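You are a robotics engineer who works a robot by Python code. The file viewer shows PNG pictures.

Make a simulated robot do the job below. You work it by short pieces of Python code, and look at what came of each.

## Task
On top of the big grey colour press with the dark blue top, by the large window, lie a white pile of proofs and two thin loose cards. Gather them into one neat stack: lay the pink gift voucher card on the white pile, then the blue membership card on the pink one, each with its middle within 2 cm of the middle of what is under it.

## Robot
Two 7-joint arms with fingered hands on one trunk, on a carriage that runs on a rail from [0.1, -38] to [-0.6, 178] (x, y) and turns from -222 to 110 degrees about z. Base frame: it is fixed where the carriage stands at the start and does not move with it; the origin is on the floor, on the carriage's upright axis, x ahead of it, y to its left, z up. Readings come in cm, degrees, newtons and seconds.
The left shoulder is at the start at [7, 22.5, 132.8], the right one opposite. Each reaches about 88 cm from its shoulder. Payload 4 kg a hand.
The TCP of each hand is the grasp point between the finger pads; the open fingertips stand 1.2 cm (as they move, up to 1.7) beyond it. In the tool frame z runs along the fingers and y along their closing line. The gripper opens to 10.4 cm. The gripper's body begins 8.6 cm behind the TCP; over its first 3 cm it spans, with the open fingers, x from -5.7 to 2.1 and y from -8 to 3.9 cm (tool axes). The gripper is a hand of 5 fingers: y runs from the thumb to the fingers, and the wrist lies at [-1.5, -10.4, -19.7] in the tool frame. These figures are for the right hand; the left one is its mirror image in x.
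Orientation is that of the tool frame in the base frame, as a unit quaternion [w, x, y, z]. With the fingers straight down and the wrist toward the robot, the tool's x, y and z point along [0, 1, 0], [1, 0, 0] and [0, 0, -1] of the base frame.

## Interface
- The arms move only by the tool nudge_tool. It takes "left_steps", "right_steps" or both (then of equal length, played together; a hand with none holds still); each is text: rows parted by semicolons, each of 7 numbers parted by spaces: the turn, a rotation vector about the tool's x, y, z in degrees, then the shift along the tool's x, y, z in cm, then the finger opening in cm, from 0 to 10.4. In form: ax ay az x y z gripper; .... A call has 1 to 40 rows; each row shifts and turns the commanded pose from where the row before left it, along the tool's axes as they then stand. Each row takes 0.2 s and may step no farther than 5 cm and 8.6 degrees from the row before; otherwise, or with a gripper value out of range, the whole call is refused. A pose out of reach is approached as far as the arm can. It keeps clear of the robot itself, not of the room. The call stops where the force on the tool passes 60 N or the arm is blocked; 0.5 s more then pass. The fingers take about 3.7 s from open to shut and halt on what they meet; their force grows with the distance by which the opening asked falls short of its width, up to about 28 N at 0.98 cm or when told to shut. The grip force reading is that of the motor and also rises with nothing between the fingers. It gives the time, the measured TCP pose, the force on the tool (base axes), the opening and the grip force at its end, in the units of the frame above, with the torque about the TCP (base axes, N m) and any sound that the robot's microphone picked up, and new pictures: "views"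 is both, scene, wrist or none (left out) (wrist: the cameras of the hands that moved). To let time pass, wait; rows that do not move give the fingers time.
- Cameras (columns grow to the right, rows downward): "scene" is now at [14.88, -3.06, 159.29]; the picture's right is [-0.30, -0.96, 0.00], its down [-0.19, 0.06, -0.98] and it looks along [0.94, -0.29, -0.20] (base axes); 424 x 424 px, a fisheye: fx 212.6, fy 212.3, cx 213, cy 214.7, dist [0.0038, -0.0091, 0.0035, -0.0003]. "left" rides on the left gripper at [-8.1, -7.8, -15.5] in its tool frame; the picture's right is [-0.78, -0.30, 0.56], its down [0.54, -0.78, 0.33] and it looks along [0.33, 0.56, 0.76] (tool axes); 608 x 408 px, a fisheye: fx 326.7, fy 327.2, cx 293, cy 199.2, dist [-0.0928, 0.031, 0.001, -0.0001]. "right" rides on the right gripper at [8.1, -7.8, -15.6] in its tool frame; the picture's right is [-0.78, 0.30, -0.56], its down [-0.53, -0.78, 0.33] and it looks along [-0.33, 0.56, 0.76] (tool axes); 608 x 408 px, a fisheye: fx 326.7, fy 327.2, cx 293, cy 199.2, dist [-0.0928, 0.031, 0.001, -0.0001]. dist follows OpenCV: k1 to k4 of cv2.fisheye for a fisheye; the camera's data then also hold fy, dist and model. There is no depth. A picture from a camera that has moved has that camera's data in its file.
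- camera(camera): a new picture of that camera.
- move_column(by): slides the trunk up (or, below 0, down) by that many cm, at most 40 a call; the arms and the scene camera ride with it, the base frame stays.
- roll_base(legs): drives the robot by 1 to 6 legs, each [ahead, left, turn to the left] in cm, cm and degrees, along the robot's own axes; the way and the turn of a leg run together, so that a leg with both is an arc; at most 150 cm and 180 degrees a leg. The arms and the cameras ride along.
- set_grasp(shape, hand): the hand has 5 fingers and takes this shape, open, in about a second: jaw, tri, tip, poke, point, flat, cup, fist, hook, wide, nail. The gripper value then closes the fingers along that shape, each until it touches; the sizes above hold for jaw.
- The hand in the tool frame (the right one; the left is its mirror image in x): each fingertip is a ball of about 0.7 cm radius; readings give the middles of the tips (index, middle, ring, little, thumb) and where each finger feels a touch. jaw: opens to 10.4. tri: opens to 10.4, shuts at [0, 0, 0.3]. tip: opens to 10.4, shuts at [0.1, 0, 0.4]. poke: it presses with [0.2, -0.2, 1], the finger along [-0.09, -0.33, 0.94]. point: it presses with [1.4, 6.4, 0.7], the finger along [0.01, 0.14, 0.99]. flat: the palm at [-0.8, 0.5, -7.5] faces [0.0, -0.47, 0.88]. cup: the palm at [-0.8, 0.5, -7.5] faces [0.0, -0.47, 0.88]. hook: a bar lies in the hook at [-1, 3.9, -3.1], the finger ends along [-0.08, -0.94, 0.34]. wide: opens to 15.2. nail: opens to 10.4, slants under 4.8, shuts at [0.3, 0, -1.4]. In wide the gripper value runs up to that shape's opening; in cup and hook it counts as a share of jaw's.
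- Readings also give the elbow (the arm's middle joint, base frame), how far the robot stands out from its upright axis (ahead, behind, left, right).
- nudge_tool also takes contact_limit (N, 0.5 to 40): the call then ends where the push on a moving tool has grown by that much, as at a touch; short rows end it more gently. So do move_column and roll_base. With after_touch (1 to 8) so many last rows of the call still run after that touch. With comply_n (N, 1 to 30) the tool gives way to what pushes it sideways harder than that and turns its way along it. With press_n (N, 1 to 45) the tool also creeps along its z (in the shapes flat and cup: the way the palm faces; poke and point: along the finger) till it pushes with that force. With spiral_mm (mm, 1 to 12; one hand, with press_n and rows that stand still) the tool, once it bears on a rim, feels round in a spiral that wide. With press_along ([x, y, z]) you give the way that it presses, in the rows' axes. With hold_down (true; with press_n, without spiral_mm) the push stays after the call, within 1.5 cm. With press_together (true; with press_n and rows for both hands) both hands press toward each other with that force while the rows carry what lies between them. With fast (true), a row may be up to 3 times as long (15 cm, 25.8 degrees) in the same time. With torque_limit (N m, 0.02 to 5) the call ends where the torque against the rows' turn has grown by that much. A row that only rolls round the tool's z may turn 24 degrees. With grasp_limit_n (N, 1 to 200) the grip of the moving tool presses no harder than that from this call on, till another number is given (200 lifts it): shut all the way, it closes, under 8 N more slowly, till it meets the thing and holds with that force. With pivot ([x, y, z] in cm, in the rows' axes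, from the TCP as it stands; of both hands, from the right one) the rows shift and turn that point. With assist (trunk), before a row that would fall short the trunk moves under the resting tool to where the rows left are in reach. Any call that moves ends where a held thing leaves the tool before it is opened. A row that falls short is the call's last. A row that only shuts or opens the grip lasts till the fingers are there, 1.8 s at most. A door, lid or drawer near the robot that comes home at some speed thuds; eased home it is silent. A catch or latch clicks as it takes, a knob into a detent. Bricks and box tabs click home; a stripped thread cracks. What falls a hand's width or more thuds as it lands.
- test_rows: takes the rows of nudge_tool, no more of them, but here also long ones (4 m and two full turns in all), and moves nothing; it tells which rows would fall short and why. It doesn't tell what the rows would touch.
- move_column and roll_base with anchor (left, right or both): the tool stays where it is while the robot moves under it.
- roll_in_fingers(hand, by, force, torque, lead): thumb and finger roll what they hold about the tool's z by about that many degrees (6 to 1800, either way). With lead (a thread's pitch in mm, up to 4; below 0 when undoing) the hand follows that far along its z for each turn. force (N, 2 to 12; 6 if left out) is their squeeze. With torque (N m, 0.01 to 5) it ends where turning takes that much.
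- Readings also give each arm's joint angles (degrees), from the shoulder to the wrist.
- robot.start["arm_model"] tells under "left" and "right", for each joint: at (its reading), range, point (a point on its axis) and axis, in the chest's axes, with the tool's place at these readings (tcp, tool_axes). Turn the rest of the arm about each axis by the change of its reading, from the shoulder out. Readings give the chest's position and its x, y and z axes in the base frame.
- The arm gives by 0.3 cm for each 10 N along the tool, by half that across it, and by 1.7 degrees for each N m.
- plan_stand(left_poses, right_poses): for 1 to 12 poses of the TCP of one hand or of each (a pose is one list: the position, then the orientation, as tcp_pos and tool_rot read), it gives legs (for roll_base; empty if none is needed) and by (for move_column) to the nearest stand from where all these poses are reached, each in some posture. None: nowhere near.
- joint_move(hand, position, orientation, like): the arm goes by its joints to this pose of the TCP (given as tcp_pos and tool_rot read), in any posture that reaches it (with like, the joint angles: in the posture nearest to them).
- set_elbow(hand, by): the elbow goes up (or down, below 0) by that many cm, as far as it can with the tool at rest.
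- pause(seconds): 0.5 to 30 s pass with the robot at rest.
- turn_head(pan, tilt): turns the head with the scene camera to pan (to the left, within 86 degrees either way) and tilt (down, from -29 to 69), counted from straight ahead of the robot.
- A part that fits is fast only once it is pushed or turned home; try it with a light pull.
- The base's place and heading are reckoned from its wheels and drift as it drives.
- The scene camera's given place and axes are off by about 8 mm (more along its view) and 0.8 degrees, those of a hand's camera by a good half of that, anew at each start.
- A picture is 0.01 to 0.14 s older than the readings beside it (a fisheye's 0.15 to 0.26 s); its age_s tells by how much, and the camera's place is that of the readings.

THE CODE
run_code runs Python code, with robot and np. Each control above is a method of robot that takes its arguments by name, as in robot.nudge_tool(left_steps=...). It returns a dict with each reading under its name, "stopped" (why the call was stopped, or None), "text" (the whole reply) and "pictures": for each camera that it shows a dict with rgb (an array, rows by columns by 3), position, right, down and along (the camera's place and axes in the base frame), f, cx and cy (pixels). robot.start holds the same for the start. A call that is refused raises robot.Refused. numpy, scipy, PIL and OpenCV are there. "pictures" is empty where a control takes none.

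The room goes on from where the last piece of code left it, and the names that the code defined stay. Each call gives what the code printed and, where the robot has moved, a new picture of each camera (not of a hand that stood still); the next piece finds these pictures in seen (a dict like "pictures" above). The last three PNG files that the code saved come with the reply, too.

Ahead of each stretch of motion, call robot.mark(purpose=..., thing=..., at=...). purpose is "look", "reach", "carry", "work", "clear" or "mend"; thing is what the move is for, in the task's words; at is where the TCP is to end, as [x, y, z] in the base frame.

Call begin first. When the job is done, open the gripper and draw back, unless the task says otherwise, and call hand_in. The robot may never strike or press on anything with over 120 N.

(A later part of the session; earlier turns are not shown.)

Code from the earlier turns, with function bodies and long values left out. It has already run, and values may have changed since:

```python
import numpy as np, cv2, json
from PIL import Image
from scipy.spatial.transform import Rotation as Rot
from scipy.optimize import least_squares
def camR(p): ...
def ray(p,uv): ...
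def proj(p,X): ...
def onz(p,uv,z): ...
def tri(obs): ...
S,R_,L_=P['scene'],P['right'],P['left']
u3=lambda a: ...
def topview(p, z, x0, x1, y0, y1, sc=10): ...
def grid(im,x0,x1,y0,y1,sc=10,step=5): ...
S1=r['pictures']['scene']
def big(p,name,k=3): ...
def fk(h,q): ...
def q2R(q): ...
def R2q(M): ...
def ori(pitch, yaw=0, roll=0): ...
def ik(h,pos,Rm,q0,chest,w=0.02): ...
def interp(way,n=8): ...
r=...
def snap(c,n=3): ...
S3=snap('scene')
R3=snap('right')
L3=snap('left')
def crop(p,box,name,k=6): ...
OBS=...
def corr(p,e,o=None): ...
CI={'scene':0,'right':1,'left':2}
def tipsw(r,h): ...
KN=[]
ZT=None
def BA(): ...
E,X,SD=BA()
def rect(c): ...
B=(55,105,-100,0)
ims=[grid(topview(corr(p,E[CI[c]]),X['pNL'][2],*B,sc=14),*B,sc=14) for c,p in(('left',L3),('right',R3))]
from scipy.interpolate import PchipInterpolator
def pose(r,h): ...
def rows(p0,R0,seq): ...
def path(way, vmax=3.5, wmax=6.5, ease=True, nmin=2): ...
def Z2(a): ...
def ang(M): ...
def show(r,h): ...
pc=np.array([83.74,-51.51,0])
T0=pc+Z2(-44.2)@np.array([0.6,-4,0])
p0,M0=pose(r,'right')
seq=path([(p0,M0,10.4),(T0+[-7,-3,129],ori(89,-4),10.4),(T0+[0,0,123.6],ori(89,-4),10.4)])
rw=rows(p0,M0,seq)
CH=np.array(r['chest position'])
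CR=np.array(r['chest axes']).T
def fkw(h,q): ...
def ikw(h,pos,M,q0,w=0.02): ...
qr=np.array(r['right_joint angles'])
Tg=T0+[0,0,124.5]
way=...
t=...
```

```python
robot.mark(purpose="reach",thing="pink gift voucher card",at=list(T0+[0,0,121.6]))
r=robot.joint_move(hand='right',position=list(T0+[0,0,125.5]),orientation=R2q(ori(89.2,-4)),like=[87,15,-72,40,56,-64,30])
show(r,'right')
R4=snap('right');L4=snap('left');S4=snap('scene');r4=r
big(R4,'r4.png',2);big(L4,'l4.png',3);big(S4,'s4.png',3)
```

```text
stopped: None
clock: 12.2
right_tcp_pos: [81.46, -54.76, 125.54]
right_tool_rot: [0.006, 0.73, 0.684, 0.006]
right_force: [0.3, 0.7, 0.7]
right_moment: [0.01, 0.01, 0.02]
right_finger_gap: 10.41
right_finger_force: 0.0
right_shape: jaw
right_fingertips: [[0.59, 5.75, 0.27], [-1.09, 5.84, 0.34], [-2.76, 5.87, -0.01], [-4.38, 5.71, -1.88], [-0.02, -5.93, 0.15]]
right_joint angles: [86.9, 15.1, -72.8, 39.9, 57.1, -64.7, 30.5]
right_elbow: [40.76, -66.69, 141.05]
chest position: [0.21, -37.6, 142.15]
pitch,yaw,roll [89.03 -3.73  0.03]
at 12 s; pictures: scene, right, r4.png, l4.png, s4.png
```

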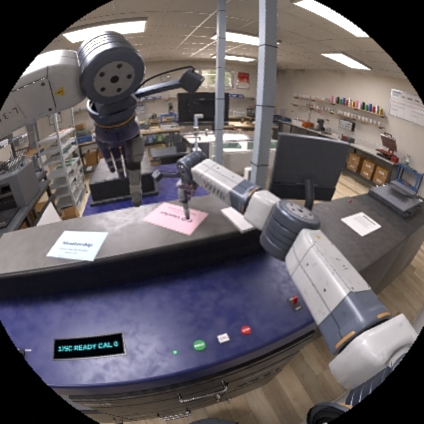

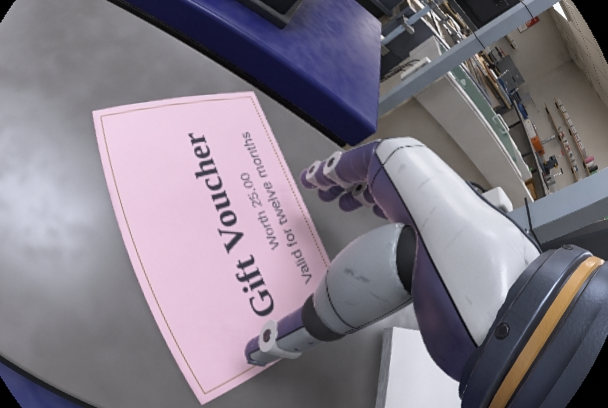

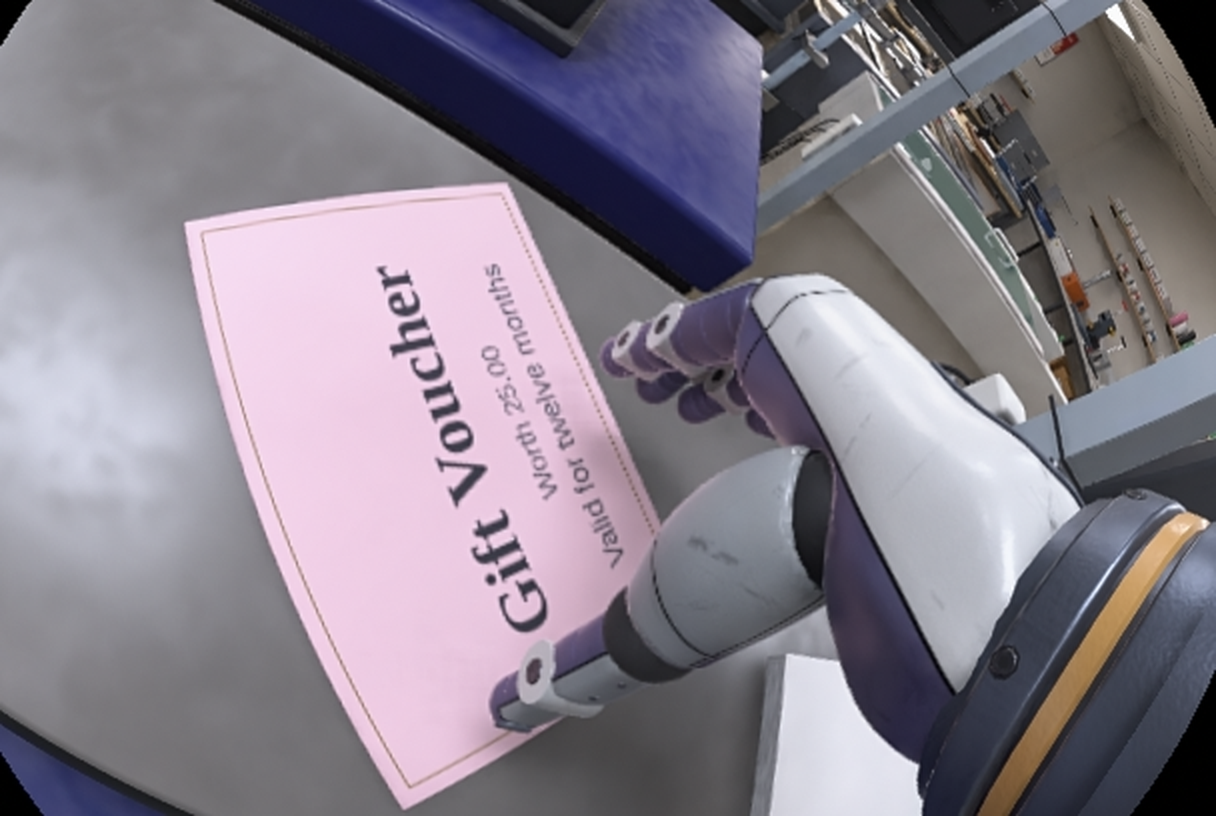

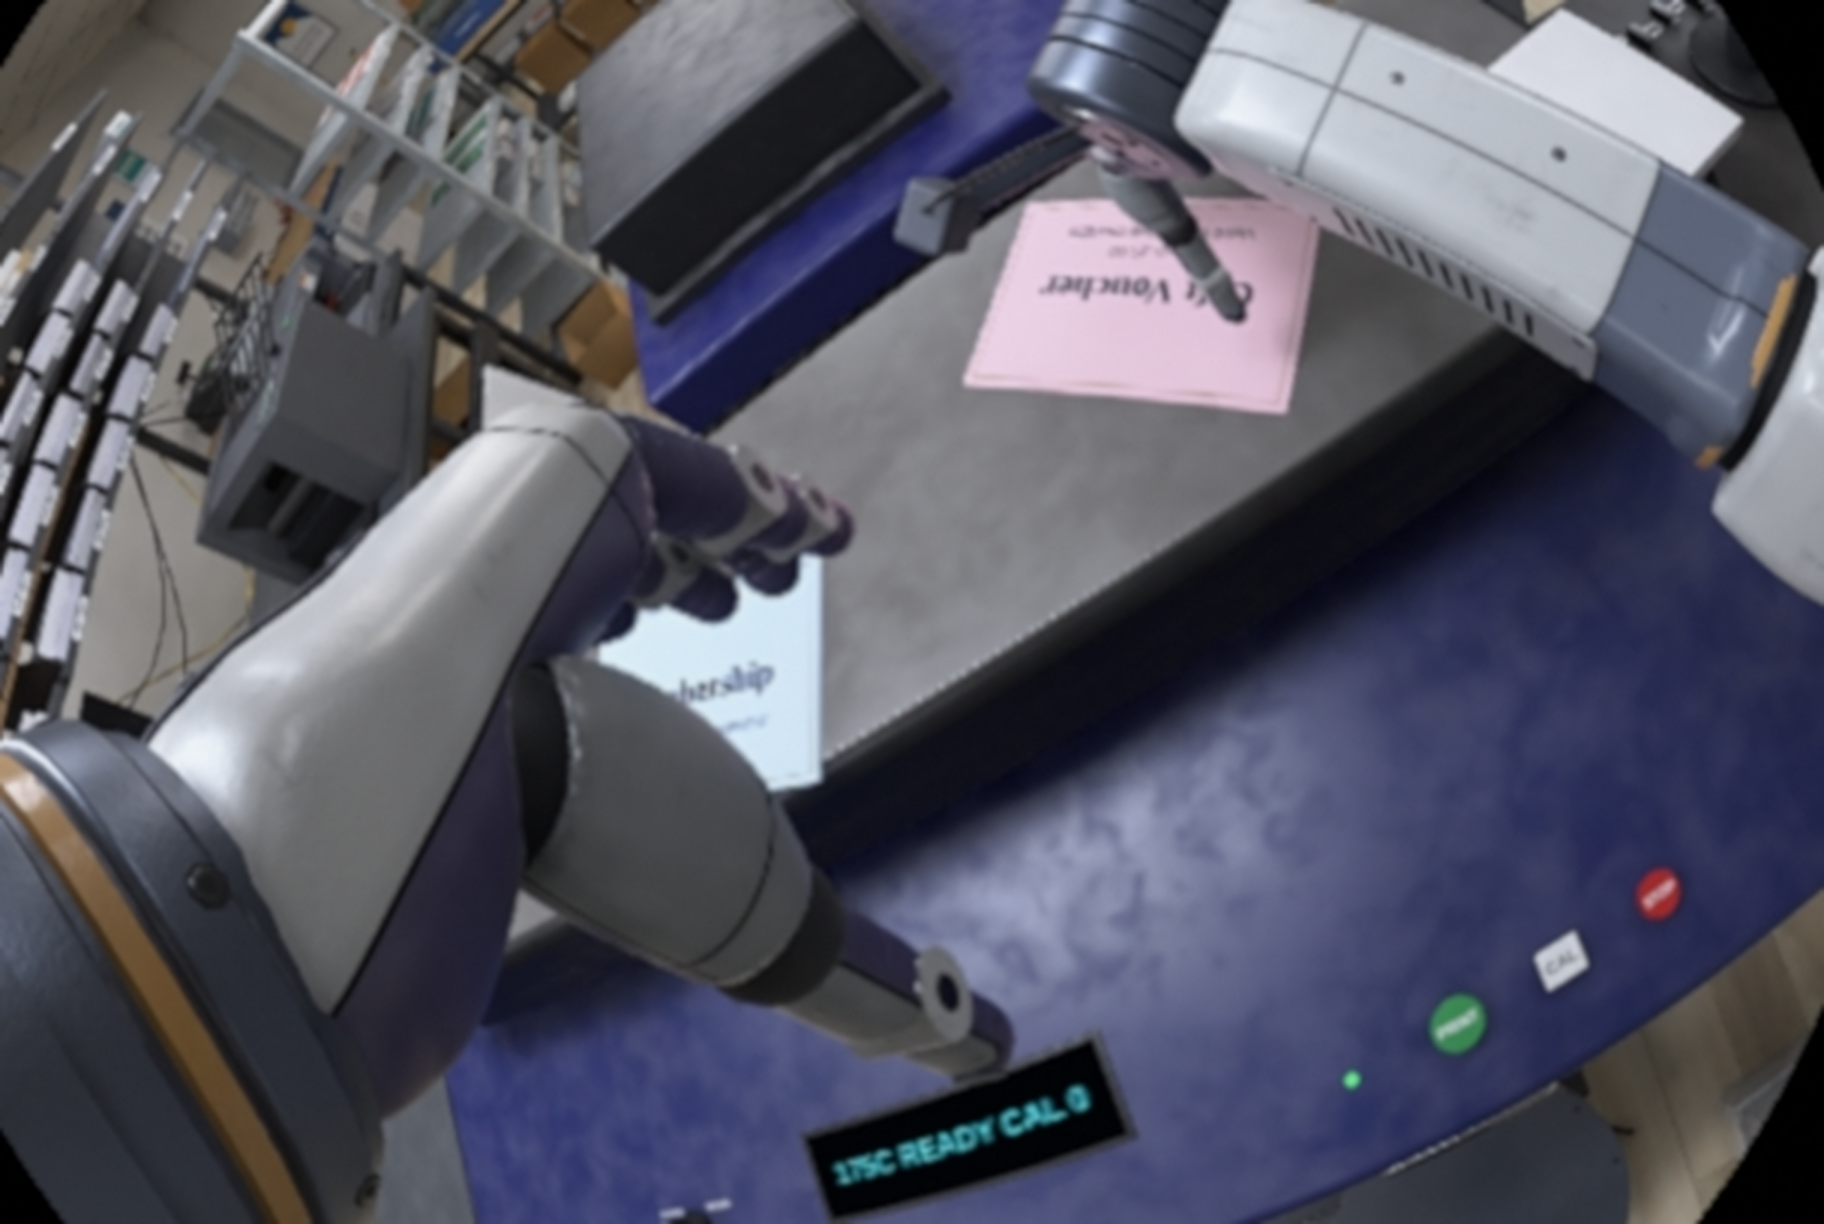

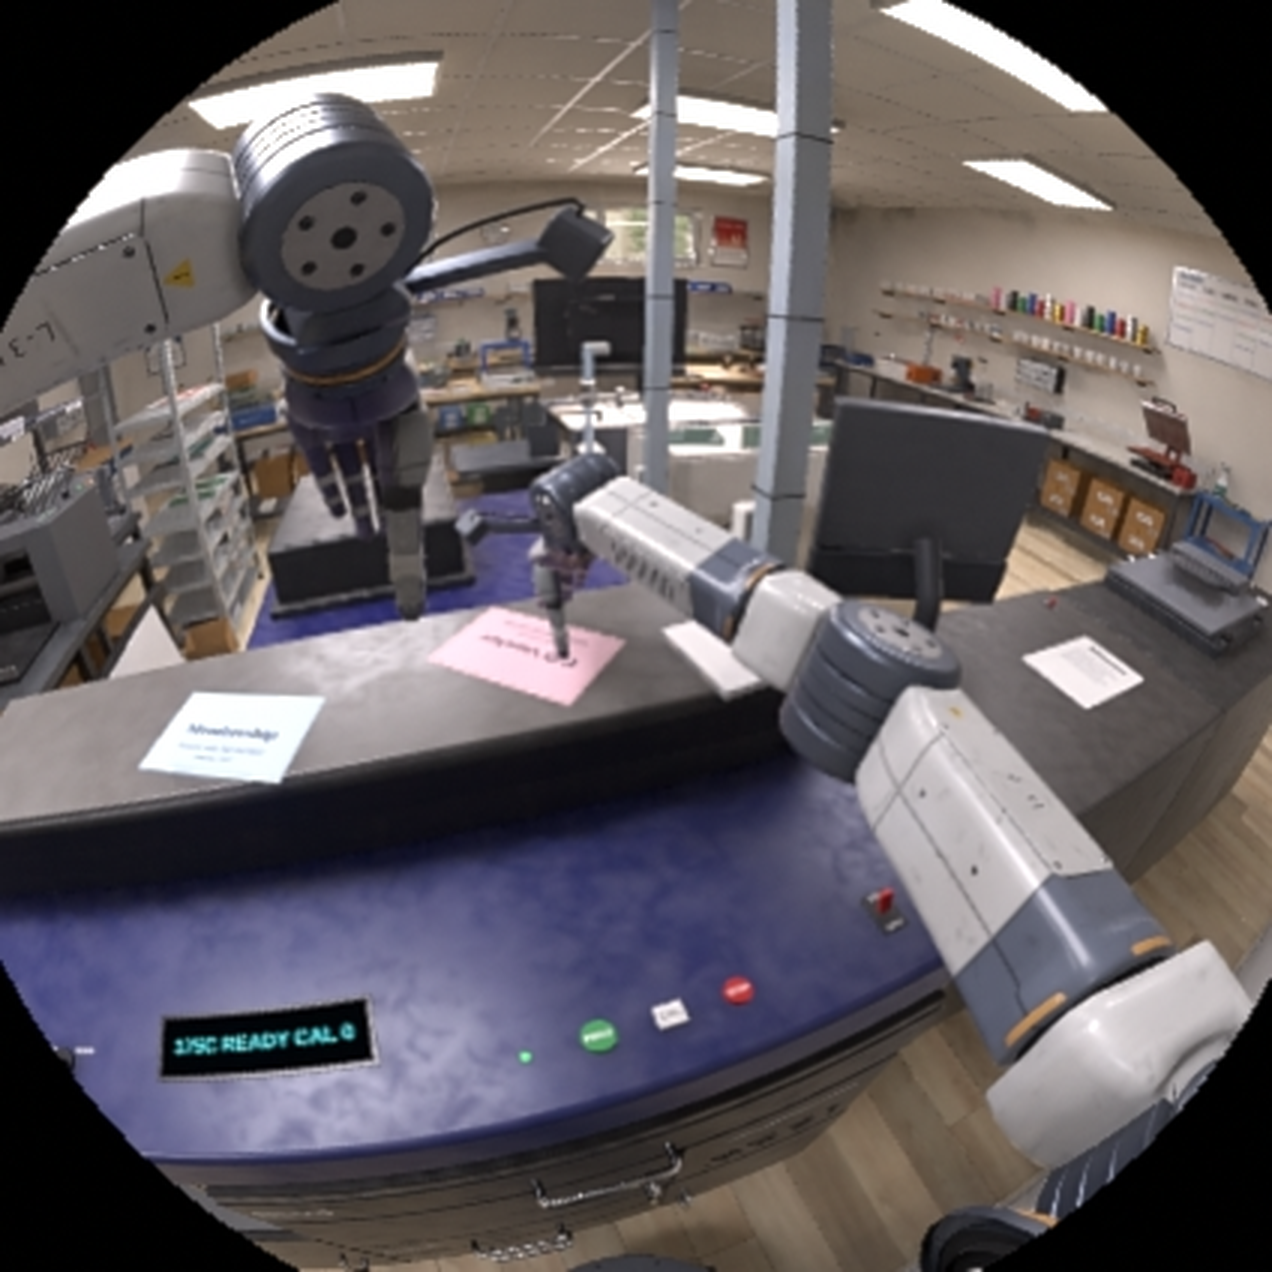

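```python
k15=lambda d:{n:[(v[0]+.5)*1.5-.5,(v[1]+.5)*1.5-.5] for n,v in d.items()}
OBS.append(('right',1,R4,k15(dict(pNL=[184,222],pFL=[508,182],pNR=[404,810],wFL=[786,654]))))
E,X,SD=BA()
for k in 'bpw': print(k,rect([X[k+n] for n in('NL','NR','FR','FL')]))
pk=rect([X['p'+n] for n in('NL','NR','FR','FL')])
print((tipsw(r,'right')-pk['c'])@Z2(-44.2))
print(proj(corr(L4,E[2]),tipsw(r,'right')[4])*3+1,proj(corr(S4,E[0]),tipsw(r,'right')[4])*3+1)
print(proj(corr(R4,E[1]),tipsw(r,'right'))*2+.5,proj(R4,tipsw(r,'right'))*2+.5)
print(proj(corr(L4,E[2]),tipsw(r,'left'))*3+1,proj(L4,tipsw(r,'left'))*3+1)
print(proj(corr(S4,E[0]),tipsw(r,'left'))*3+1)
```

```text
rms 0.7749699534425005 
E [[ 0.38 -0.23  1.68 -0.64  0.72 -0.38]
 [-0.34  0.62 -0.    0.06  0.23 -0.08]
 [ 0.49  0.29 -0.18 -0.84 -0.29 -0.04]] od [-0.03 -0.09  0.07] z [120.89 121.82] [0.25 0.27]
b {'c': array([ 76.96, -13.38, 120.89]), 'L': np.float64(20.97), 'W': np.float64(14.72), 'yawL': np.float64(-18.2), 'yawW': np.float64(-17.9)}
p {'c': array([ 83.18, -51.35, 120.89]), 'L': np.float64(21.03), 'W': np.float64(14.78), 'yawL': np.float64(-44.2), 'yawW': np.float64(-43.9)}
w {'c': array([ 74.61, -80.03, 121.82]), 'L': np.float64(20.96), 'W': np.float64(14.93), 'yawL': np.float64(7.5), 'yawW': np.float64(7.3)}
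[[ 5.14  0.54  4.48]
 [ 6.3  -0.68  4.41]
 [ 7.4  -1.93  4.76]
 [ 8.31 -3.29  6.62]
 [-3.35 -7.51  4.4 ]]
[[1225.79  299.7 ]] [[561.47 647.35]]
[[626.45 346.48]
 [661.88 372.38]
 [702.09 393.96]
 [768.84 404.39]
 [528.05 685.74]] [[619.02 363.84]
 [654.87 389.2 ]
 [695.38 410.41]
 [762.2  421.2 ]
 [518.82 704.2 ]]
[[ 815.21  524.41]
 [ 764.6   561.77]
 [ 703.28  593.63]
 [ 607.11  610.25]
 [ 957.86 1025.17]] [[ 831.1   550.82]
 [ 779.34  588.14]
 [ 716.86  619.96]
 [ 619.89  636.93]
 [ 981.11 1055.19]]
[[410.68 523.99]
 [387.69 528.62]
 [362.42 528.23]
 [336.18 507.4 ]
 [407.99 599.17]]
at 12 s; pictures: none, as the robot has not moved
```

```python
u2=lambda a:(np.array(a,float)+0.5)/2-0.5
KN=[('right',R4,tipsw(r4,'right')[[0,1,2,4]],u2([[618,358],[655,385],[698,404],[518,706]]),2.0),
    ('left',L4,tipsw(r4,'left')[[0,1,2,4]],u3([[826,527],[772,567],[710,593],[978,1045]]),2.0),
    ('left',L4,tipsw(r4,'right')[[4]],u3([[1234,309]]),1.0),
    ('scene',S4,tipsw(r4,'right')[[4]],u3([[562,651]]),0.7),
    ('scene',S4,tipsw(r4,'left')[[4]],u3([[409,604]]),1.0)]
E,X,SD=BA()
for k in 'bpw': print(k,rect([X[k+n] for n in('NL','NR','FR','FL')]))
pk=rect([X['p'+n] for n in('NL','NR','FR','FL')])
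T0=pk['c']*[1,1,0]+Z2(-44.1)@np.array([0.7,-3.8,0]);print(T0)
p0,M0=pose(r,'right')
zs=[125.0,124.5,124.0,123.5,123.05,122.7,122.45]+list(np.arange(122.3,120.9,-0.12))
seq=[(np.r_[p0[:2]+(T0[:2]-p0[:2])*min(1,(i+1)/5),z],M0,10.4) for i,z in enumerate(zs)]
r=robot.nudge_tool(right_steps=rows(p0,M0,seq),contact_limit=2.5)
show(r,'right')
print((tipsw(r,'right')-pk['c'])@Z2(-44.1))
```

```text
rms 0.8142240249091814 
E [[ 0.33 -0.47  1.7  -0.56  0.63 -0.39]
 [-0.18  0.23 -0.11 -0.    0.3  -0.15]
 [ 0.24  0.16 -0.23 -0.73 -0.3  -0.15]] od [-0.04 -0.04  0.06] z [121.14 122.11] [0.13 0.14]
b {'c': array([ 77.21, -13.28, 121.14]), 'L': np.float64(21.0), 'W': np.float64(14.76), 'yawL': np.float64(-18.1), 'yawW': np.float64(-17.7)}
p {'c': array([ 83.48, -51.3 , 121.14]), 'L': np.float64(21.07), 'W': np.float64(14.81), 'yawL': np.float64(-44.2), 'yawW': np.float64(-43.8)}
w {'c': array([ 74.9 , -80.01, 122.11]), 'L': np.float64(20.98), 'W': np.float64(14.97), 'yawL': np.float64(7.5), 'yawW': np.float64(7.2)}
[ 81.34 -54.52   0.  ]
stopped: stopped in row 13 (right hand): the force on the tool changed by as much as was asked; the commanded pose now lies on the row's line, as far along as the tool got
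clock: 15.4
right_tcp_pos: [81.17, -54.55, 122.06]
right_tool_rot: [0.006, 0.73, 0.684, 0.007]
right_force: [0.2, 0.2, 0.9]
right_moment: [0.0, -0.02, 0.02]
right_finger_gap: 10.4
right_finger_force: 0.1
right_shape: jaw
right_fingertips: [[0.59, 5.75, 0.27], [-1.09, 5.84, 0.34], [-2.76, 5.87, -0.01], [-4.38, 5.71, -1.88], [-0.02, -5.93, 0.15]]
right_touch: [-, [-0.92, 6.14, 1.21], -, -, -]
right_joint angles: [83.7, 15.7, -72.9, 41.6, 55.1, -62.4, 32.5]
right_elbow: [40.43, -67.13, 139.27]
right joints allow a turn about the tool's z of: [40.0, -40.0]
chest position: [0.2, -37.61, 142.15]
stopped in row 13 (right hand): the force on the tool changed by as much as was asked; the commanded pose now lies on the row's line, as far along as the tool got
pitch,yaw,roll [88.95 -3.73  0.12]
[[ 4.6   0.24  0.76]
 [ 5.76 -0.99  0.68]
 [ 6.86 -2.24  1.03]
 [ 7.77 -3.61  2.9 ]
 [-3.9  -7.8   0.66]]
at 15 s; pictures: scene, right
```

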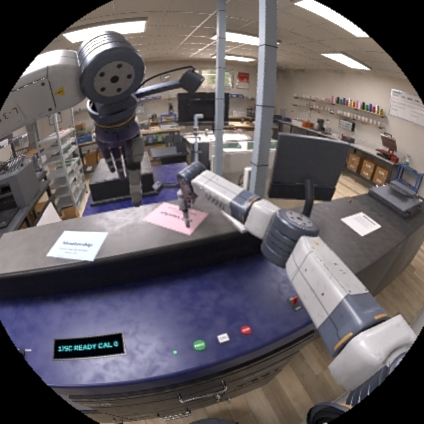

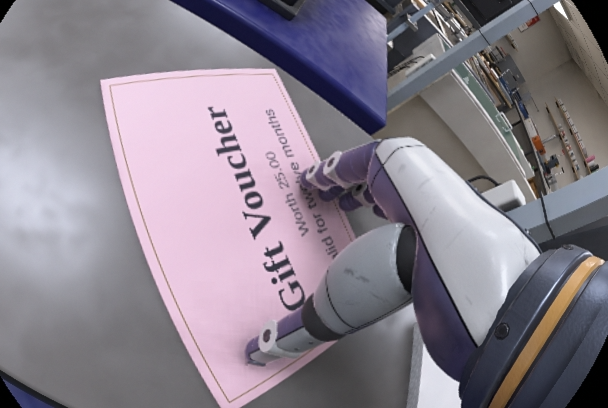

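```python
robot.mark(purpose="work",thing="pink gift voucher card",at=[71.3,-55.3,122.0])
r=robot.nudge_tool(right_steps='; '.join(['0 0 0 0 0 0 10.4']*3),press_n=5)
show(r,'right')
ZT=120.96
E,X,SD=BA()
for k in 'bpw': print(k,rect([X[k+n] for n in('NL','NR','FR','FL')]))
# front edge profile
for c,p in(('left',L3),('right',R3)):
    pc_=corr(p,E[CI[c]])
    for yy in((-40,-30),(-56,-46),(-66,-58)):
        im=topview(pc_,120.92,64,71,*yy,sc=5).astype(float).mean((1,2));print(c,yy,dict(zip(np.arange(71,64,-.2).round(1)[8:28].tolist(),im.round(0)[8:28].tolist())))
```

```text
stopped: None
clock: 16.4
right_tcp_pos: [81.21, -54.59, 122.12]
right_tool_rot: [0.008, 0.729, 0.684, 0.008]
right_force: [0.0, -0.7, 3.3]
right_mean force: [-0.41, -0.18, 3.0]
right_moment: [-0.03, -0.11, 0.0]
right_finger_gap: 10.4
right_finger_force: 0.0
right_shape: jaw
right_fingertips: [[0.59, 5.75, 0.27], [-1.09, 5.84, 0.34], [-2.76, 5.87, -0.01], [-4.38, 5.71, -1.88], [0.04, -6.01, 0.23]]
right_touch: [-, [-1.03, 6.13, 1.16], -, -, [-0.06, -5.97, 0.94]]
right_joint angles: [83.5, 15.7, -72.9, 41.5, 54.9, -62.0, 32.6]
right_elbow: [40.38, -67.17, 138.89]
right joints allow a turn about the tool's z of: [40.0, -40.0]
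chest position: [0.04, -37.57, 142.26]
pitch,yaw,roll [88.7  -3.65  0.04]
rms 0.815591882938497 
E [[ 0.32 -0.46  1.74 -0.59  0.64 -0.39]
 [-0.18  0.22 -0.04 -0.03  0.29 -0.15]
 [ 0.24  0.15 -0.16 -0.73 -0.26 -0.13]] od [-0.05 -0.02  0.06] z [121.04 122.04] [0.1  0.12]
b {'c': array([ 77.27, -13.27, 121.04]), 'L': np.float64(21.03), 'W': np.float64(14.77), 'yawL': np.float64(-18.1), 'yawW': np.float64(-17.8)}
p {'c': array([ 83.53, -51.32, 121.04]), 'L': np.float64(21.1), 'W': np.float64(14.83), 'yawL': np.float64(-44.3), 'yawW': np.float64(-43.8)}
w {'c': array([ 74.92, -80.03, 122.04]), 'L': np.float64(20.98), 'W': np.float64(14.97), 'yawL': np.float64(7.5), 'yawW': np.float64(7.2)}
left (-40, -30) {69.4: 141.0, 69.2: 141.0, 69.0: 142.0, 68.8: 146.0, 68.6: 148.0, 68.4: 130.0, 68.2: 91.0, 68.0: 58.0, 67.8: 48.0, 67.6: 46.0, 67.4: 40.0, 67.2: 34.0, 67.0: 29.0, 66.8: 27.0, 66.6: 24.0, 66.4: 21.0, 66.2: 18.0, 66.0: 16.0, 65.8: 16.0, 65.6: 16.0}
left (-56, -46) {69.4: 109.0, 69.2: 109.0, 69.0: 110.0, 68.8: 111.0, 68.6: 109.0, 68.4: 97.0, 68.2: 73.0, 68.0: 50.0, 67.8: 37.0, 67.6: 33.0, 67.4: 30.0, 67.2: 28.0, 67.0: 26.0, 66.8: 24.0, 66.6: 23.0, 66.4: 20.0, 66.2: 16.0, 66.0: 14.0, 65.8: 14.0, 65.6: 13.0}
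left (-66, -58) {69.4: 104.0, 69.2: 104.0, 69.0: 104.0, 68.8: 104.0, 68.6: 101.0, 68.4: 88.0, 68.2: 67.0, 68.0: 46.0, 67.8: 35.0, 67.6: 30.0, 67.4: 28.0, 67.2: 27.0, 67.0: 26.0, 66.8: 25.0, 66.6: 23.0, 66.4: 21.0, 66.2: 16.0, 66.0: 15.0, 65.8: 15.0, 65.6: 14.0}
right (-40, -30) {69.4: 114.0, 69.2: 116.0, 69.0: 118.0, 68.8: 119.0, 68.6: 122.0, 68.4: 135.0, 68.2: 143.0, 68.0: 117.0, 67.8: 73.0, 67.6: 47.0, 67.4: 52.0, 67.2: 69.0, 67.0: 78.0, 66.8: 76.0, 66.6: 65.0, 66.4: 51.0, 66.2: 39.0, 66.0: 33.0, 65.8: 29.0, 65.6: 27.0}
right (-56, -46) {69.4: 117.0, 69.2: 116.0, 69.0: 116.0, 68.8: 116.0, 68.6: 121.0, 68.4: 131.0, 68.2: 127.0, 68.0: 95.0, 67.8: 59.0, 67.6: 44.0, 67.4: 48.0, 67.2: 53.0, 67.0: 50.0, 66.8: 45.0, 66.6: 40.0, 66.4: 35.0, 66.2: 31.0, 66.0: 28.0, 65.8: 26.0, 65.6: 23.0}
right (-66, -58) {69.4: 118.0, 69.2: 118.0, 69.0: 117.0, 68.8: 118.0, 68.6: 119.0, 68.4: 118.0, 68.2: 104.0, 68.0: 78.0, 67.8: 52.0, 67.6: 41.0, 67.4: 41.0, 67.2: 41.0, 67.0: 38.0, 66.8: 33.0, 66.6: 29.0, 66.4: 27.0, 66.2: 25.0, 66.0: 23.0, 65.8: 22.0, 65.6: 20.0}
at 16 s; pictures: scene
```

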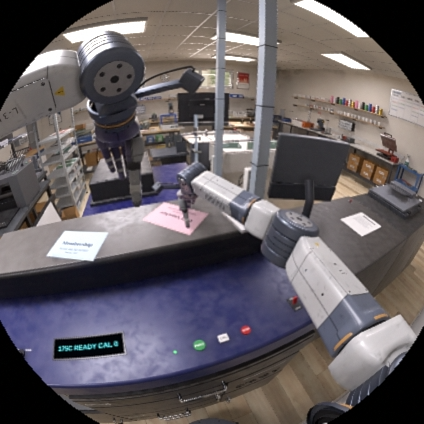

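```python
p0,M0=pose(r,'right');pD0,MD0=p0.copy(),M0.copy()
c0=np.array([83.55,-51.32,p0[2]]);c1=np.array([71.0,-51.3,p0[2]])
def dragpose(t,tilt=0.0):
    Zt=Z2(44*t);return c0+(c1-c0)*t+Zt@(pD0-c0),Zt@MD0@Rot.from_euler('x',-tilt,degrees=True).as_matrix()
ts=np.cumsum([0.01,0.02,0.04]+[0.06]*10+[0.05,0.03])
seq=[(*dragpose(t,0.3),10.4) for t in ts]
print(ts[-1],ang(seq[-1][1]))
r=robot.nudge_tool(right_steps=rows(p0,M0,seq),press_n=5)
show(r,'right')
R5=snap('right');L5=snap('left')
B=(55,100,-75,-30)
def tv(lst,z,B,name,sc=16):
    ims=[grid(topview(corr(p,E[CI[c]]),z,*B,sc=sc),*B,sc=sc) for c,p in lst]
    Image.fromarray(np.hstack(ims)).save(name)
tv([('left',L5),('right',R5)],120.96,B,'tv.png')
print('expected centre',c0+(c1-c0)*ts[-1],-44.1+44*ts[-1])
```

```text
0.7500000000000002 [88.4  29.35  0.04]
stopped: None
clock: 19.9
right_tcp_pos: [74.07, -55.19, 122.03]
right_tool_rot: [0.006, 0.509, 0.861, 0.013]
right_force: [1.9, 0.5, 5.6]
right_moment: [0.06, -0.25, -0.1]
right_finger_gap: 9.73
right_finger_force: 0.1
right_shape: jaw
right_fingertips: [[0.59, 5.75, 0.27], [-1.21, 5.96, 0.42], [-2.76, 5.87, -0.01], [-4.38, 5.71, -1.88], [0.04, -5.98, 0.1]]
right_touch: [-, [-1.0, 6.22, 1.21], -, -, [0.05, -6.0, 0.84]]
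right_joint angles: [77.0, 31.6, -66.0, 64.9, 71.8, -61.7, 1.3]
right_elbow: [36.84, -75.87, 136.44]
right joints allow a turn about the tool's z of: [110.0, -50.0]
chest position: [-0.0, -37.56, 142.08]
pitch,yaw,roll [88.37 28.82  0.17]
expected centre [ 74.14 -51.3  122.12] -11.099999999999994
at 20 s; pictures: scene, right, tv.png
```

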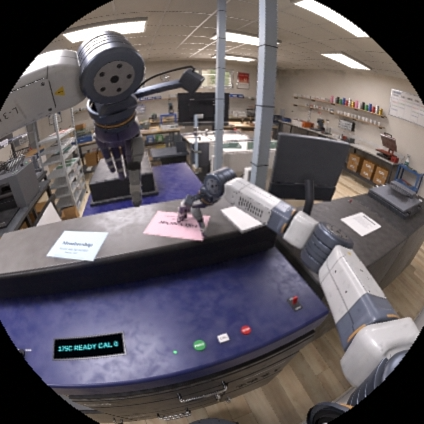

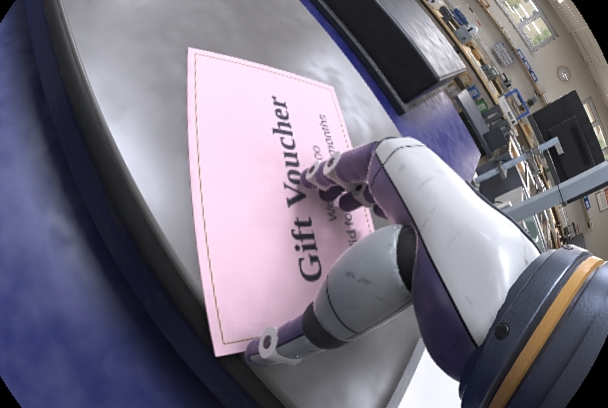

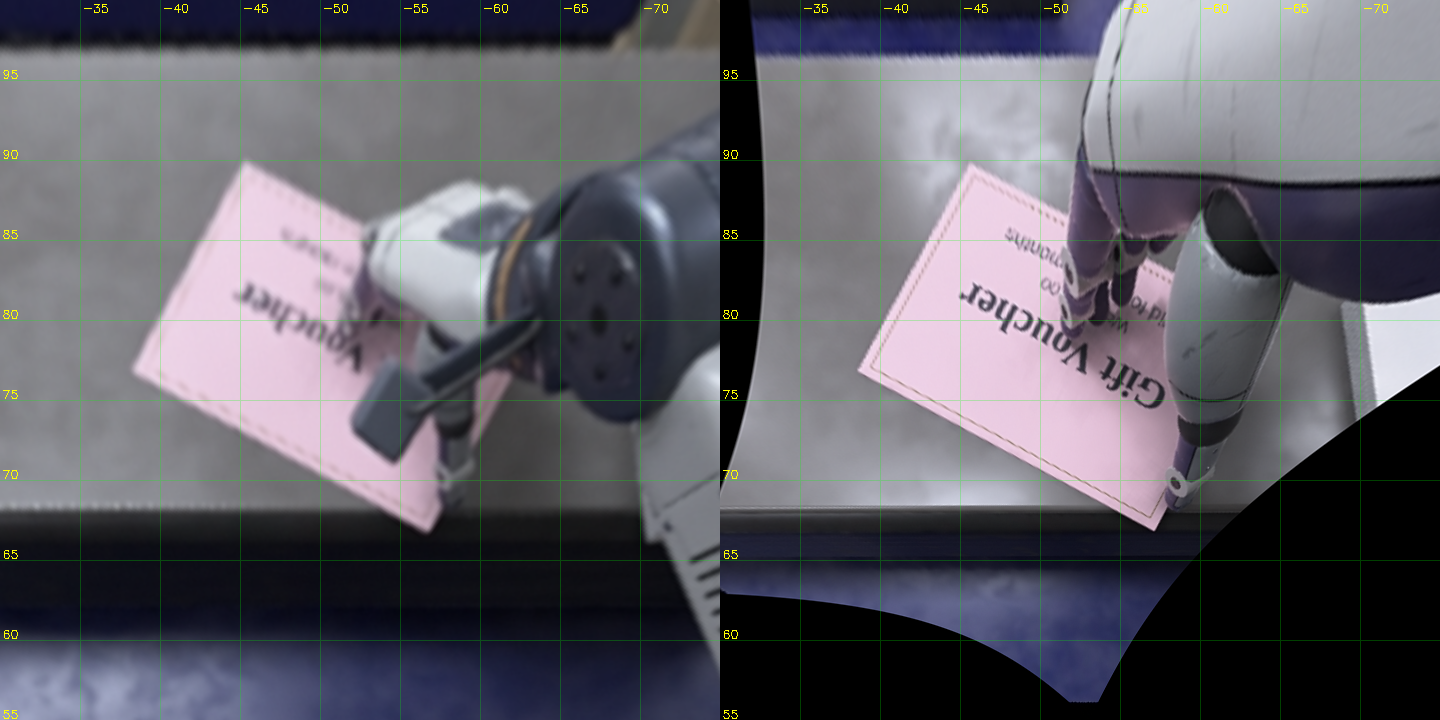

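```python
p0,M0=pose(r,'right')
mt=np.array(r['right_fingertips'][1]);b0=p0+M0@mt;print(b0,tipsw(r,'right'))
a0=ang(M0)
prof=[(0.3,88.3),(0.9,88.3),(1.6,88.3),(2.3,88),(2.9,86.5),(3.3,83.5),(3.6,79.5),(3.8,75.5),(4.0,71.5),(4.2,67.5),(4.45,63.5),(4.7,60),(4.85,58)]
seq=[]
for dx,pt in prof:
    M=ori(pt,a0[1],a0[2]);b=b0+[-dx,0,-0.12*min(1,(88.3-pt)/22)]
    seq.append((b-M@mt,M,10.4));print((b-M@mt+M@np.array(r['right_fingertips'][4])),end=' ')
r=robot.nudge_tool(right_steps=rows(p0,M0,seq),press_n=4)
show(r,'right');print(tipsw(r,'right'))
R5=snap('right');L5=snap('left')
tv([('left',L5),('right',R5)],120.96,B,'tv.png')
```

```text
[ 79.88 -53.37 121.78] [[ 78.83 -51.9  121.93]
 [ 79.88 -53.37 121.78]
 [ 80.54 -54.78 122.2 ]
 [ 81.14 -56.31 124.06]
 [ 68.82 -58.03 121.76]]
[ 68.52 -58.03 121.75] [ 67.92 -58.03 121.75] [ 67.22 -58.03 121.75] [ 66.52 -58.03 121.68] [ 65.92 -58.03 121.36] [ 65.55 -58.01 120.72] [ 65.34 -57.96 119.87] [ 65.28 -57.88 119.03] [ 65.27 -57.78 118.2 ] [ 65.3  -57.64 117.39] [ 65.34 -57.48 116.62] [ 65.37 -57.32 115.97] [ 65.4  -57.22 115.6 ] stopped: None
clock: 23.2
right_tcp_pos: [69.69, -55.06, 118.9]
right_tool_rot: [0.137, 0.49, 0.828, 0.235]
right_force: [0.3, -0.7, 1.3]
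right_moment: [0.07, -0.06, -0.03]
right_finger_gap: 10.0
right_finger_force: 0.1
right_shape: jaw
right_fingertips: [[0.66, 5.92, 0.28], [-1.09, 5.92, 0.38], [-2.76, 5.87, -0.01], [-4.38, 5.71, -1.88], [0.02, -5.95, 0.19]]
right_touch: [-, [-1.12, 5.61, 0.97], -, -, -]
right_joint angles: [53.1, 48.0, -57.8, 93.6, 46.7, -27.1, 21.3]
right_elbow: [27.29, -84.03, 128.81]
right joints allow a turn about the tool's z of: [230.0, -10.0]
chest position: [0.03, -37.58, 142.08]
pitch,yaw,roll [58.43 28.82  0.2 ]
[[ 73.92 -51.99 121.76]
 [ 74.81 -53.5  121.67]
 [ 75.4  -55.08 121.97]
 [ 75.21 -57.04 123.48]
 [ 65.32 -57.43 115.62]]
at 23 s; pictures: scene, right, tv.png
```

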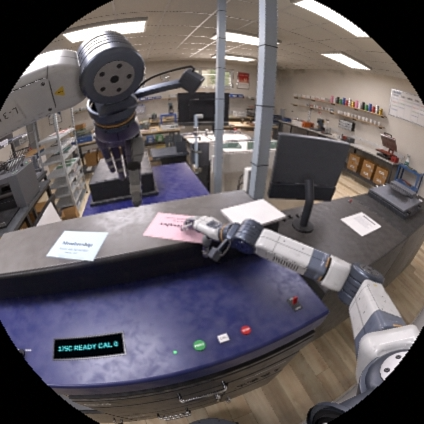

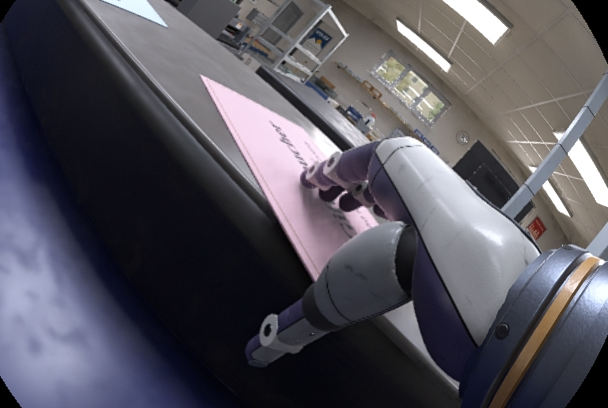

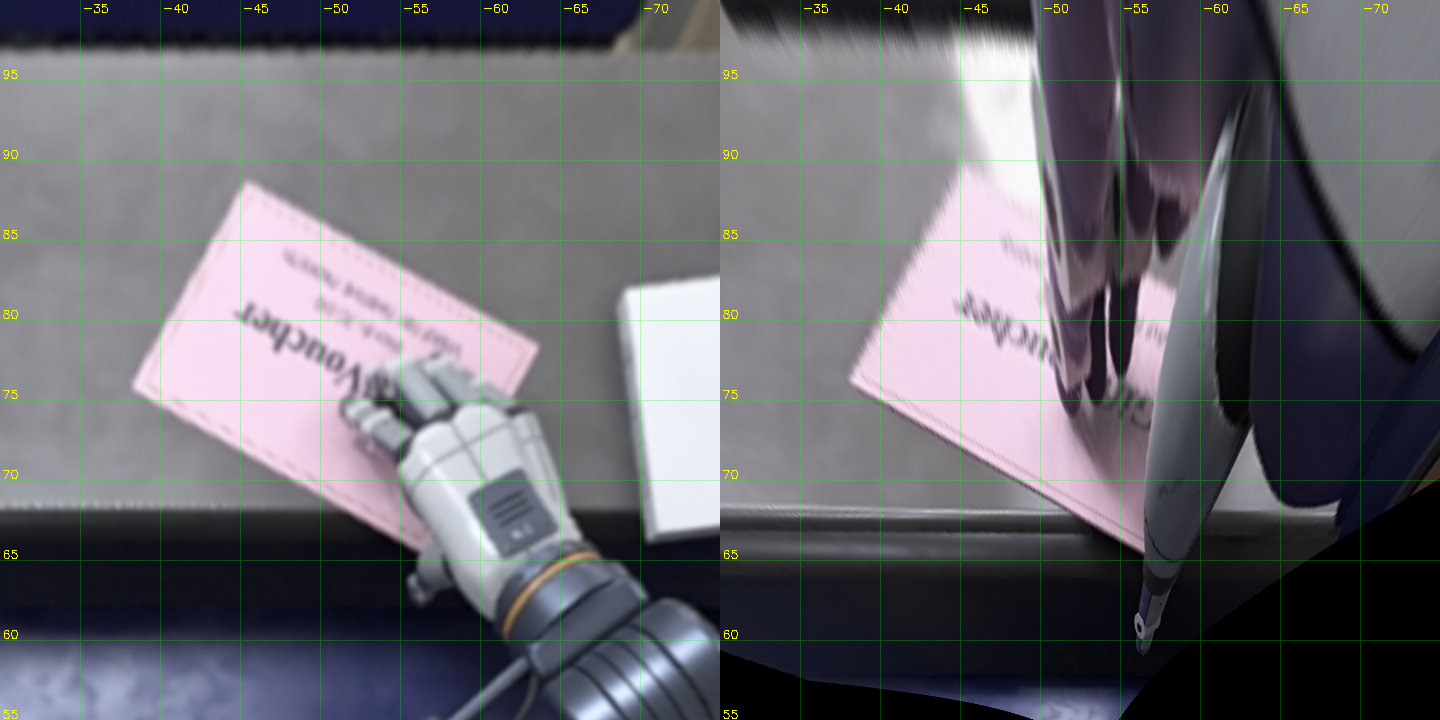

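```python
p0,M0=pose(r,'right')
robot.mark(purpose="work",thing="pink gift voucher card",at=list(p0+[-5.7,0,0]))
seq=[(p0+[-dx,0,-0.08],M0,10.4) for dx in(0.02,0.1,0.35,0.8,1.4,2.0,2.6,3.2,3.8,4.4,5.0,5.45,5.7)]
r=robot.nudge_tool(right_steps=rows(p0,M0,seq),press_n=3)
show(r,'right');print(tipsw(r,'right'))
R5=snap('right');L5=snap('left')
B=(50,95,-75,-30)
tv([('left',L5),('right',R5)],120.96,B,'tv.png')
qr=np.array(r['right_joint angles'])
for yw in(-25,-10,5):
  for pt in (22,):
    way=[pose(r,'right'),([60,-52,121],ori(pt,yw)),([65,-52,121],ori(pt,yw)),([65,-52,127],ori(pt-10,yw)),([66,-81,127],ori(pt-10,yw+36)),([66,-82,122.3],ori(pt,yw+36)),([62,-81,122.3],ori(pt+10,7))]
    q=qr;print('yaw',yw)
    for i,(p,M) in enumerate(interp(way,6)):
        q,e=ikw('right',p,M,q)
        if i%6==5: pts=fkw('right',q)[2];print(p,q.round(0),round(e,2),'elbow',pts[3].round(0),'wrist',pts[5].round(0))
```

```text
stopped: None
clock: 26.2
right_tcp_pos: [64.59, -54.63, 118.38]
right_tool_rot: [0.146, 0.487, 0.826, 0.244]
right_force: [3.2, 1.4, 9.7]
right_moment: [0.25, -0.43, -0.04]
right_finger_gap: 9.73
right_finger_force: 0.0
right_shape: jaw
right_fingertips: [[0.61, 5.95, 0.14], [-1.08, 6.01, 0.39], [-2.8, 6.01, -0.02], [-4.38, 5.71, -1.88], [0.02, -5.95, 0.19]]
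right_touch: [[0.58, 5.63, 0.71], [-1.02, 5.86, 0.75], -, -, -]
right_joint angles: [43.7, 52.3, -51.7, 105.4, 36.0, -29.2, 30.1]
right_elbow: [23.83, -86.05, 126.99]
right joints allow a turn about the tool's z of: [130.0, -10.0]
chest position: [0.07, -37.66, 142.23]
pitch,yaw,roll [56.97 28.89 -0.2 ]
[[ 68.72 -51.64 121.5 ]
 [ 69.7  -53.03 121.33]
 [ 70.34 -54.64 121.68]
 [ 69.99 -56.63 123.08]
 [ 60.31 -56.98 114.98]]
yaw -25
[ 60. -52. 121.] [ 13.  10. -39. 107. -80. -65.  74.] 0.04 elbow [ 17. -65. 109.] wrist [ 39. -44. 119.]
[ 65. -52. 121.] [ 20.   8. -37.  98. -79. -62.  77.] 0.0 elbow [ 20. -64. 110.] wrist [ 44. -44. 119.]
[ 65. -52. 127.] [ 23.  10. -38. 100. -85. -62.  79.] 0.0 elbow [ 22. -65. 111.] wrist [ 45. -44. 121.]
[ 66. -81. 127.] [  30.   71.  -50.   89. -100.  -43.  172.] 1.03 elbow [ 15. -91. 131.] wrist [ 45. -86. 121.]
[ 66.  -82.  122.3] [ 53.  75. -81.  88. -91. -43. 172.] 1.02 elbow [ 16. -92. 135.] wrist [ 44. -87. 120.]
[ 62.  -81.  122.3] [ 53.  83. -81. 101. -76. -34. 158.] 0.02 elbow [ 13. -93. 138.] wrist [ 40. -85. 124.]
yaw -10
[ 60. -52. 121.] [  4.   9. -25. 114. -75. -38.  72.] 0.08 elbow [ 11. -64. 108.] wrist [ 38. -50. 119.]
[ 65. -52. 121.] [ 11.   7. -24. 105. -74. -36.  74.] 0.0 elbow [ 16. -63. 109.] wrist [ 43. -50. 119.]
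[ 65. -52. 127.] [ 14.   9. -25. 106. -85. -36.  82.] 0.01 elbow [ 17. -64. 109.] wrist [ 44. -50. 121.]
[ 66. -81. 127.] [ 65.  75. -94.  92. -93. -52. 172.] 7.16 elbow [ 17. -92. 137.] wrist [ 44. -85. 122.]
[ 66.  -82.  122.3] [  77.   75. -110.   91.  -90.  -47.  172.] 7.27 elbow [ 18. -92. 139.] wrist [ 44. -86. 121.]
[ 62.  -81.  122.3] [ 68.  83. -97. 101. -75. -36. 159.] 0.05 elbow [ 13. -93. 139.] wrist [ 40. -85. 124.]
yaw 5
[ 60. -52. 121.] [ -1.   4. -11. 116. -38. -11.  39.] 0.06 elbow [  9. -62. 108.] wrist [ 38. -55. 119.]
[ 65. -52. 121.] [  7.   3. -10. 107. -37. -10.  40.] 0.0 elbow [ 13. -62. 108.] wrist [ 43. -55. 119.]
[ 65. -52. 127.] [  9.  -2.  -6. 108. -40.  -2.  39.] 0.01 elbow [ 14. -59. 108.] wrist [ 44. -55. 121.]
[ 66. -81. 127.] [ 30.  47.  -8.  56. -18.  63.  76.] 0.08 elbow [ 21. -84. 122.] wrist [ 51. -96. 121.]
[ 66.  -82.  122.3] [ 31.  49. -13.  52. -23.  63.  78.] 0.0 elbow [ 21. -85. 123.] wrist [ 50. -98. 120.]
[ 62.  -81.  122.3] [ -4.  55.   4. 101. -22.  -0.  77.] 0.02 elbow [  8. -88. 122.] wrist [ 40. -85. 124.]
at 31 s; pictures: scene, right, tv.png
```

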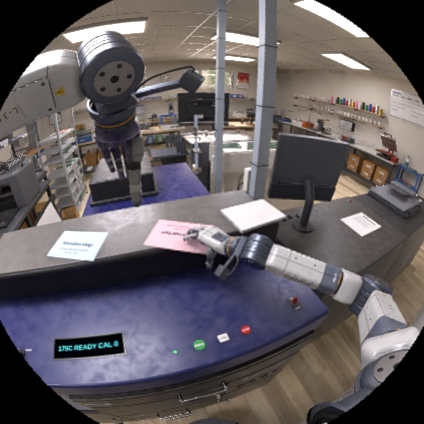

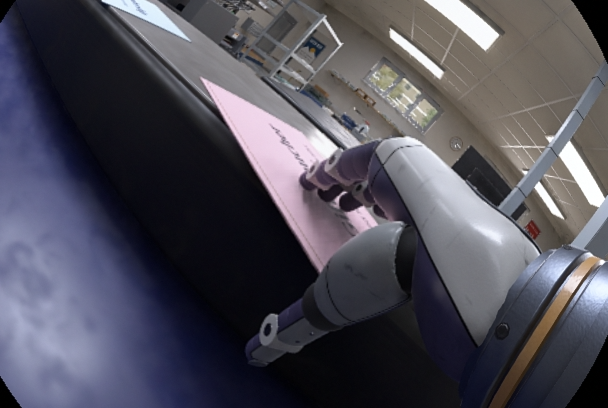

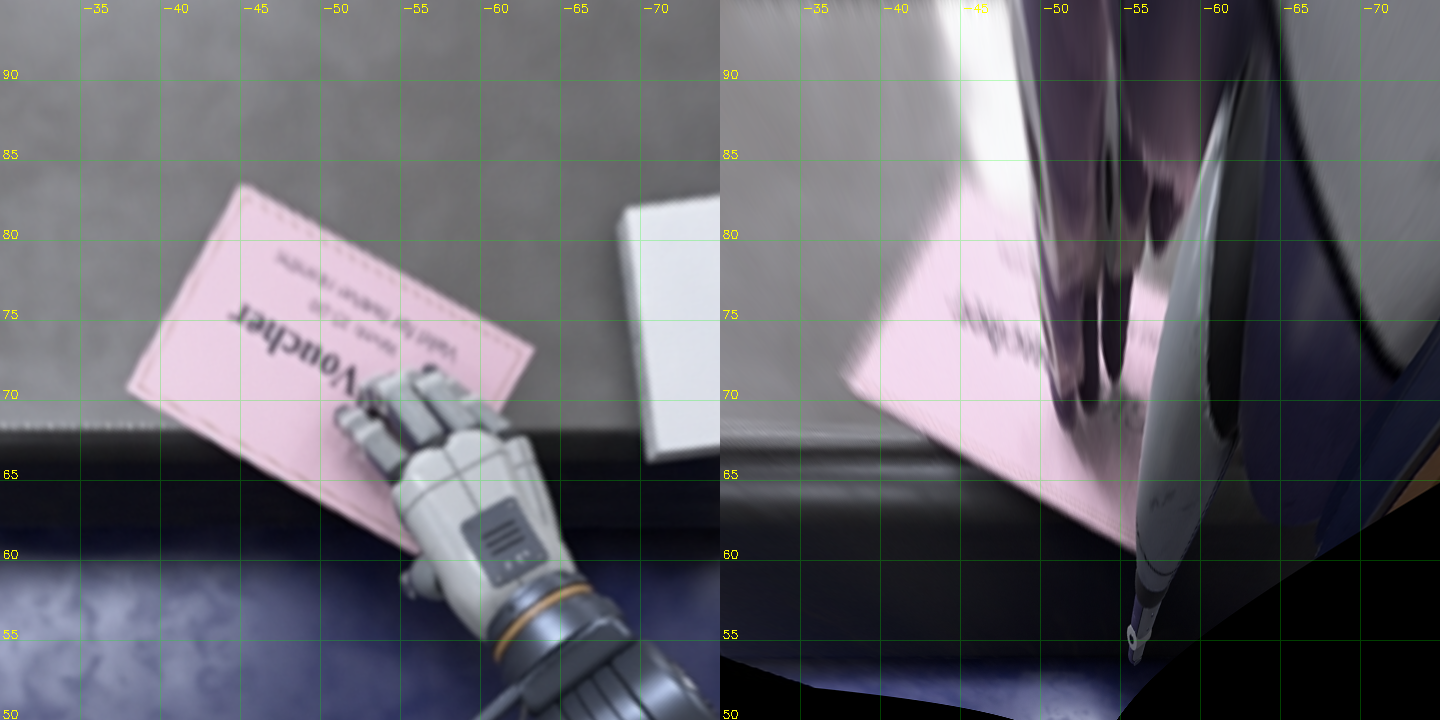

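```python
print('toggle top',tri([(corr(S3,E[0]),u3([887,891])),(corr(R3,E[1]),u3([558,704])),(corr(S1,E[0]),u3([745,716]))]))
print('blue top corner',tri([(corr(S3,E[0]),u3([985,930])),(corr(R3,E[1]),u3([622,905]))]))
print('monitor low left',tri([(corr(S3,E[0]),u3([806,591])),(corr(R3,E[1]),u3([1068,373]))]),'top right',tri([(corr(S3,E[0]),u3([1049,432])),(corr(R3,E[1]),u3([1542,570]))]))
for yw in(7,-1,-8):
  for pt in(12,22):
    for q0 in([5,40,-10,88,-100,-20,150],[20,60,-38,88,-100,-35,160],[40,68,-65,88,-90,-45,160]):
        q,e=ikw('right',[66.5,-85,122.3 if pt==22 else 127],ori(pt,yw),q0,0.005);pts=fkw('right',q)[2]
        print(yw,pt,q.round(0),round(e,2),pts[3].round(0),pts[5].round(0))
p0,M0=pose(r,'right')
for rel in(0,-8):
    way=[(p0,M0),(p0+[-2,0,2],M0),([58,-48,121],ori(22,-29+rel)),([65,-51.3,121],ori(22,-29+rel)),([65,-52,128],ori(14,-29+rel)),([66.5,-85,128],ori(14,7.4+rel)),([66.5,-85,122.3],ori(22,7.4+rel)),([62,-81,122.3],ori(30,7))]
    sq=[(p,M,10.4) for p,M in interp(way,5)]
    print(rel,robot.test_rows(right_steps=rows(p0,M0,sq))['text'])
```

```text
toggle top (array([ 41.79, -79.43, 110.18]), [0.18, 0.33, 0.27])
blue top corner (array([ 33.7 , -90.15, 105.32]), [0.03, 0.03])
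monitor low left (array([ 107.09, -110.15,  107.39]), [0.31, 0.31]) top right (array([  87.08, -148.  ,  146.5 ]), [0.23, 0.23])
7 12 [ 46.  74. -71.  85. -92. -49. 172.] 1.05 [ 16. -92. 134.] [ 45. -88. 121.]
7 12 [ 49.  74. -74.  85. -91. -50. 172.] 1.04 [ 16. -92. 135.] [ 45. -88. 121.]
7 12 [ 52.  74. -78.  85. -91. -51. 172.] 1.04 [ 17. -92. 135.] [ 45. -88. 121.]
7 22 [ 42.  74. -67.  85. -93. -40. 172.] 0.81 [ 16. -92. 134.] [ 44. -88. 120.]
7 22 [ 45.  74. -71.  85. -92. -41. 172.] 0.8 [ 16. -92. 134.] [ 44. -88. 120.]
7 22 [ 48.  74. -76.  85. -91. -42. 172.] 0.79 [ 16. -92. 135.] [ 44. -88. 120.]
-1 12 [  10.   56.  -13.   88. -110.  -27.  165.] 0.01 [ 13. -88. 123.] [ 45. -86. 121.]
-1 12 [ 19.  66. -32.  88. -95. -39. 161.] 0.0 [ 14. -90. 128.] [ 45. -86. 121.]
-1 12 [ 39.  73. -62.  88. -85. -49. 161.] 0.0 [ 16. -92. 133.] [ 45. -86. 121.]
-1 22 [   8.   55.  -11.   88. -104.  -18.  159.] 0.0 [ 12. -87. 122.] [ 44. -86. 120.]
-1 22 [ 18.  67. -34.  88. -88. -32. 156.] 0.0 [ 14. -91. 128.] [ 44. -86. 120.]
-1 22 [ 39.  73. -64.  88. -80. -42. 158.] 0.0 [ 16. -92. 133.] [ 44. -86. 120.]
-8 12 [   9.   46.   -4.   91. -103.  -22.  146.] 0.0 [ 13. -84. 119.] [ 45. -84. 121.]
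-8 12 [ 17.  63. -30.  91. -84. -40. 144.] 0.0 [ 14. -90. 127.] [ 45. -84. 121.]
-8 12 [ 39.  71. -61.  91. -74. -52. 147.] 0.0 [ 16. -91. 132.] [ 45. -84. 121.]
-8 22 [  7.  48.  -5.  92. -83. -17. 129.] 0.01 [ 12. -85. 119.] [ 44. -83. 120.]
-8 22 [ 18.  65. -35.  92. -73. -37. 138.] 0.01 [ 14. -90. 128.] [ 44. -83. 120.]
-8 22 [ 39.  72. -64.  92. -67. -46. 143.] 0.0 [ 16. -92. 133.] [ 44. -83. 120.]
0 right hand would fall short: row 25, 26, 27, 28, 29, 30 (row 25: joint 7 at its end (1 is at the shoulder); short by 0.9 cm and 1.0 degrees; another posture of the arm reaches the last pose; with assist the robot looks for a place from which the rows are in reach)
right fingertips at the last pose, as now bent (base frame): [[65.2, -80.0, 126.6], [65.5, -81.7, 126.8], [65.5, -83.4, 127.0], [63.9, -85.1, 127.7], [59.1, -81.4, 116.8]]
-8 every row is in reach
right fingertips at the last pose, as now bent (base frame): [[65.2, -80.1, 126.6], [65.6, -81.8, 126.7], [65.6, -83.5, 127.0], [64.0, -85.2, 127.7], [59.1, -81.5, 116.8]]
at 34 s; pictures: scene
```

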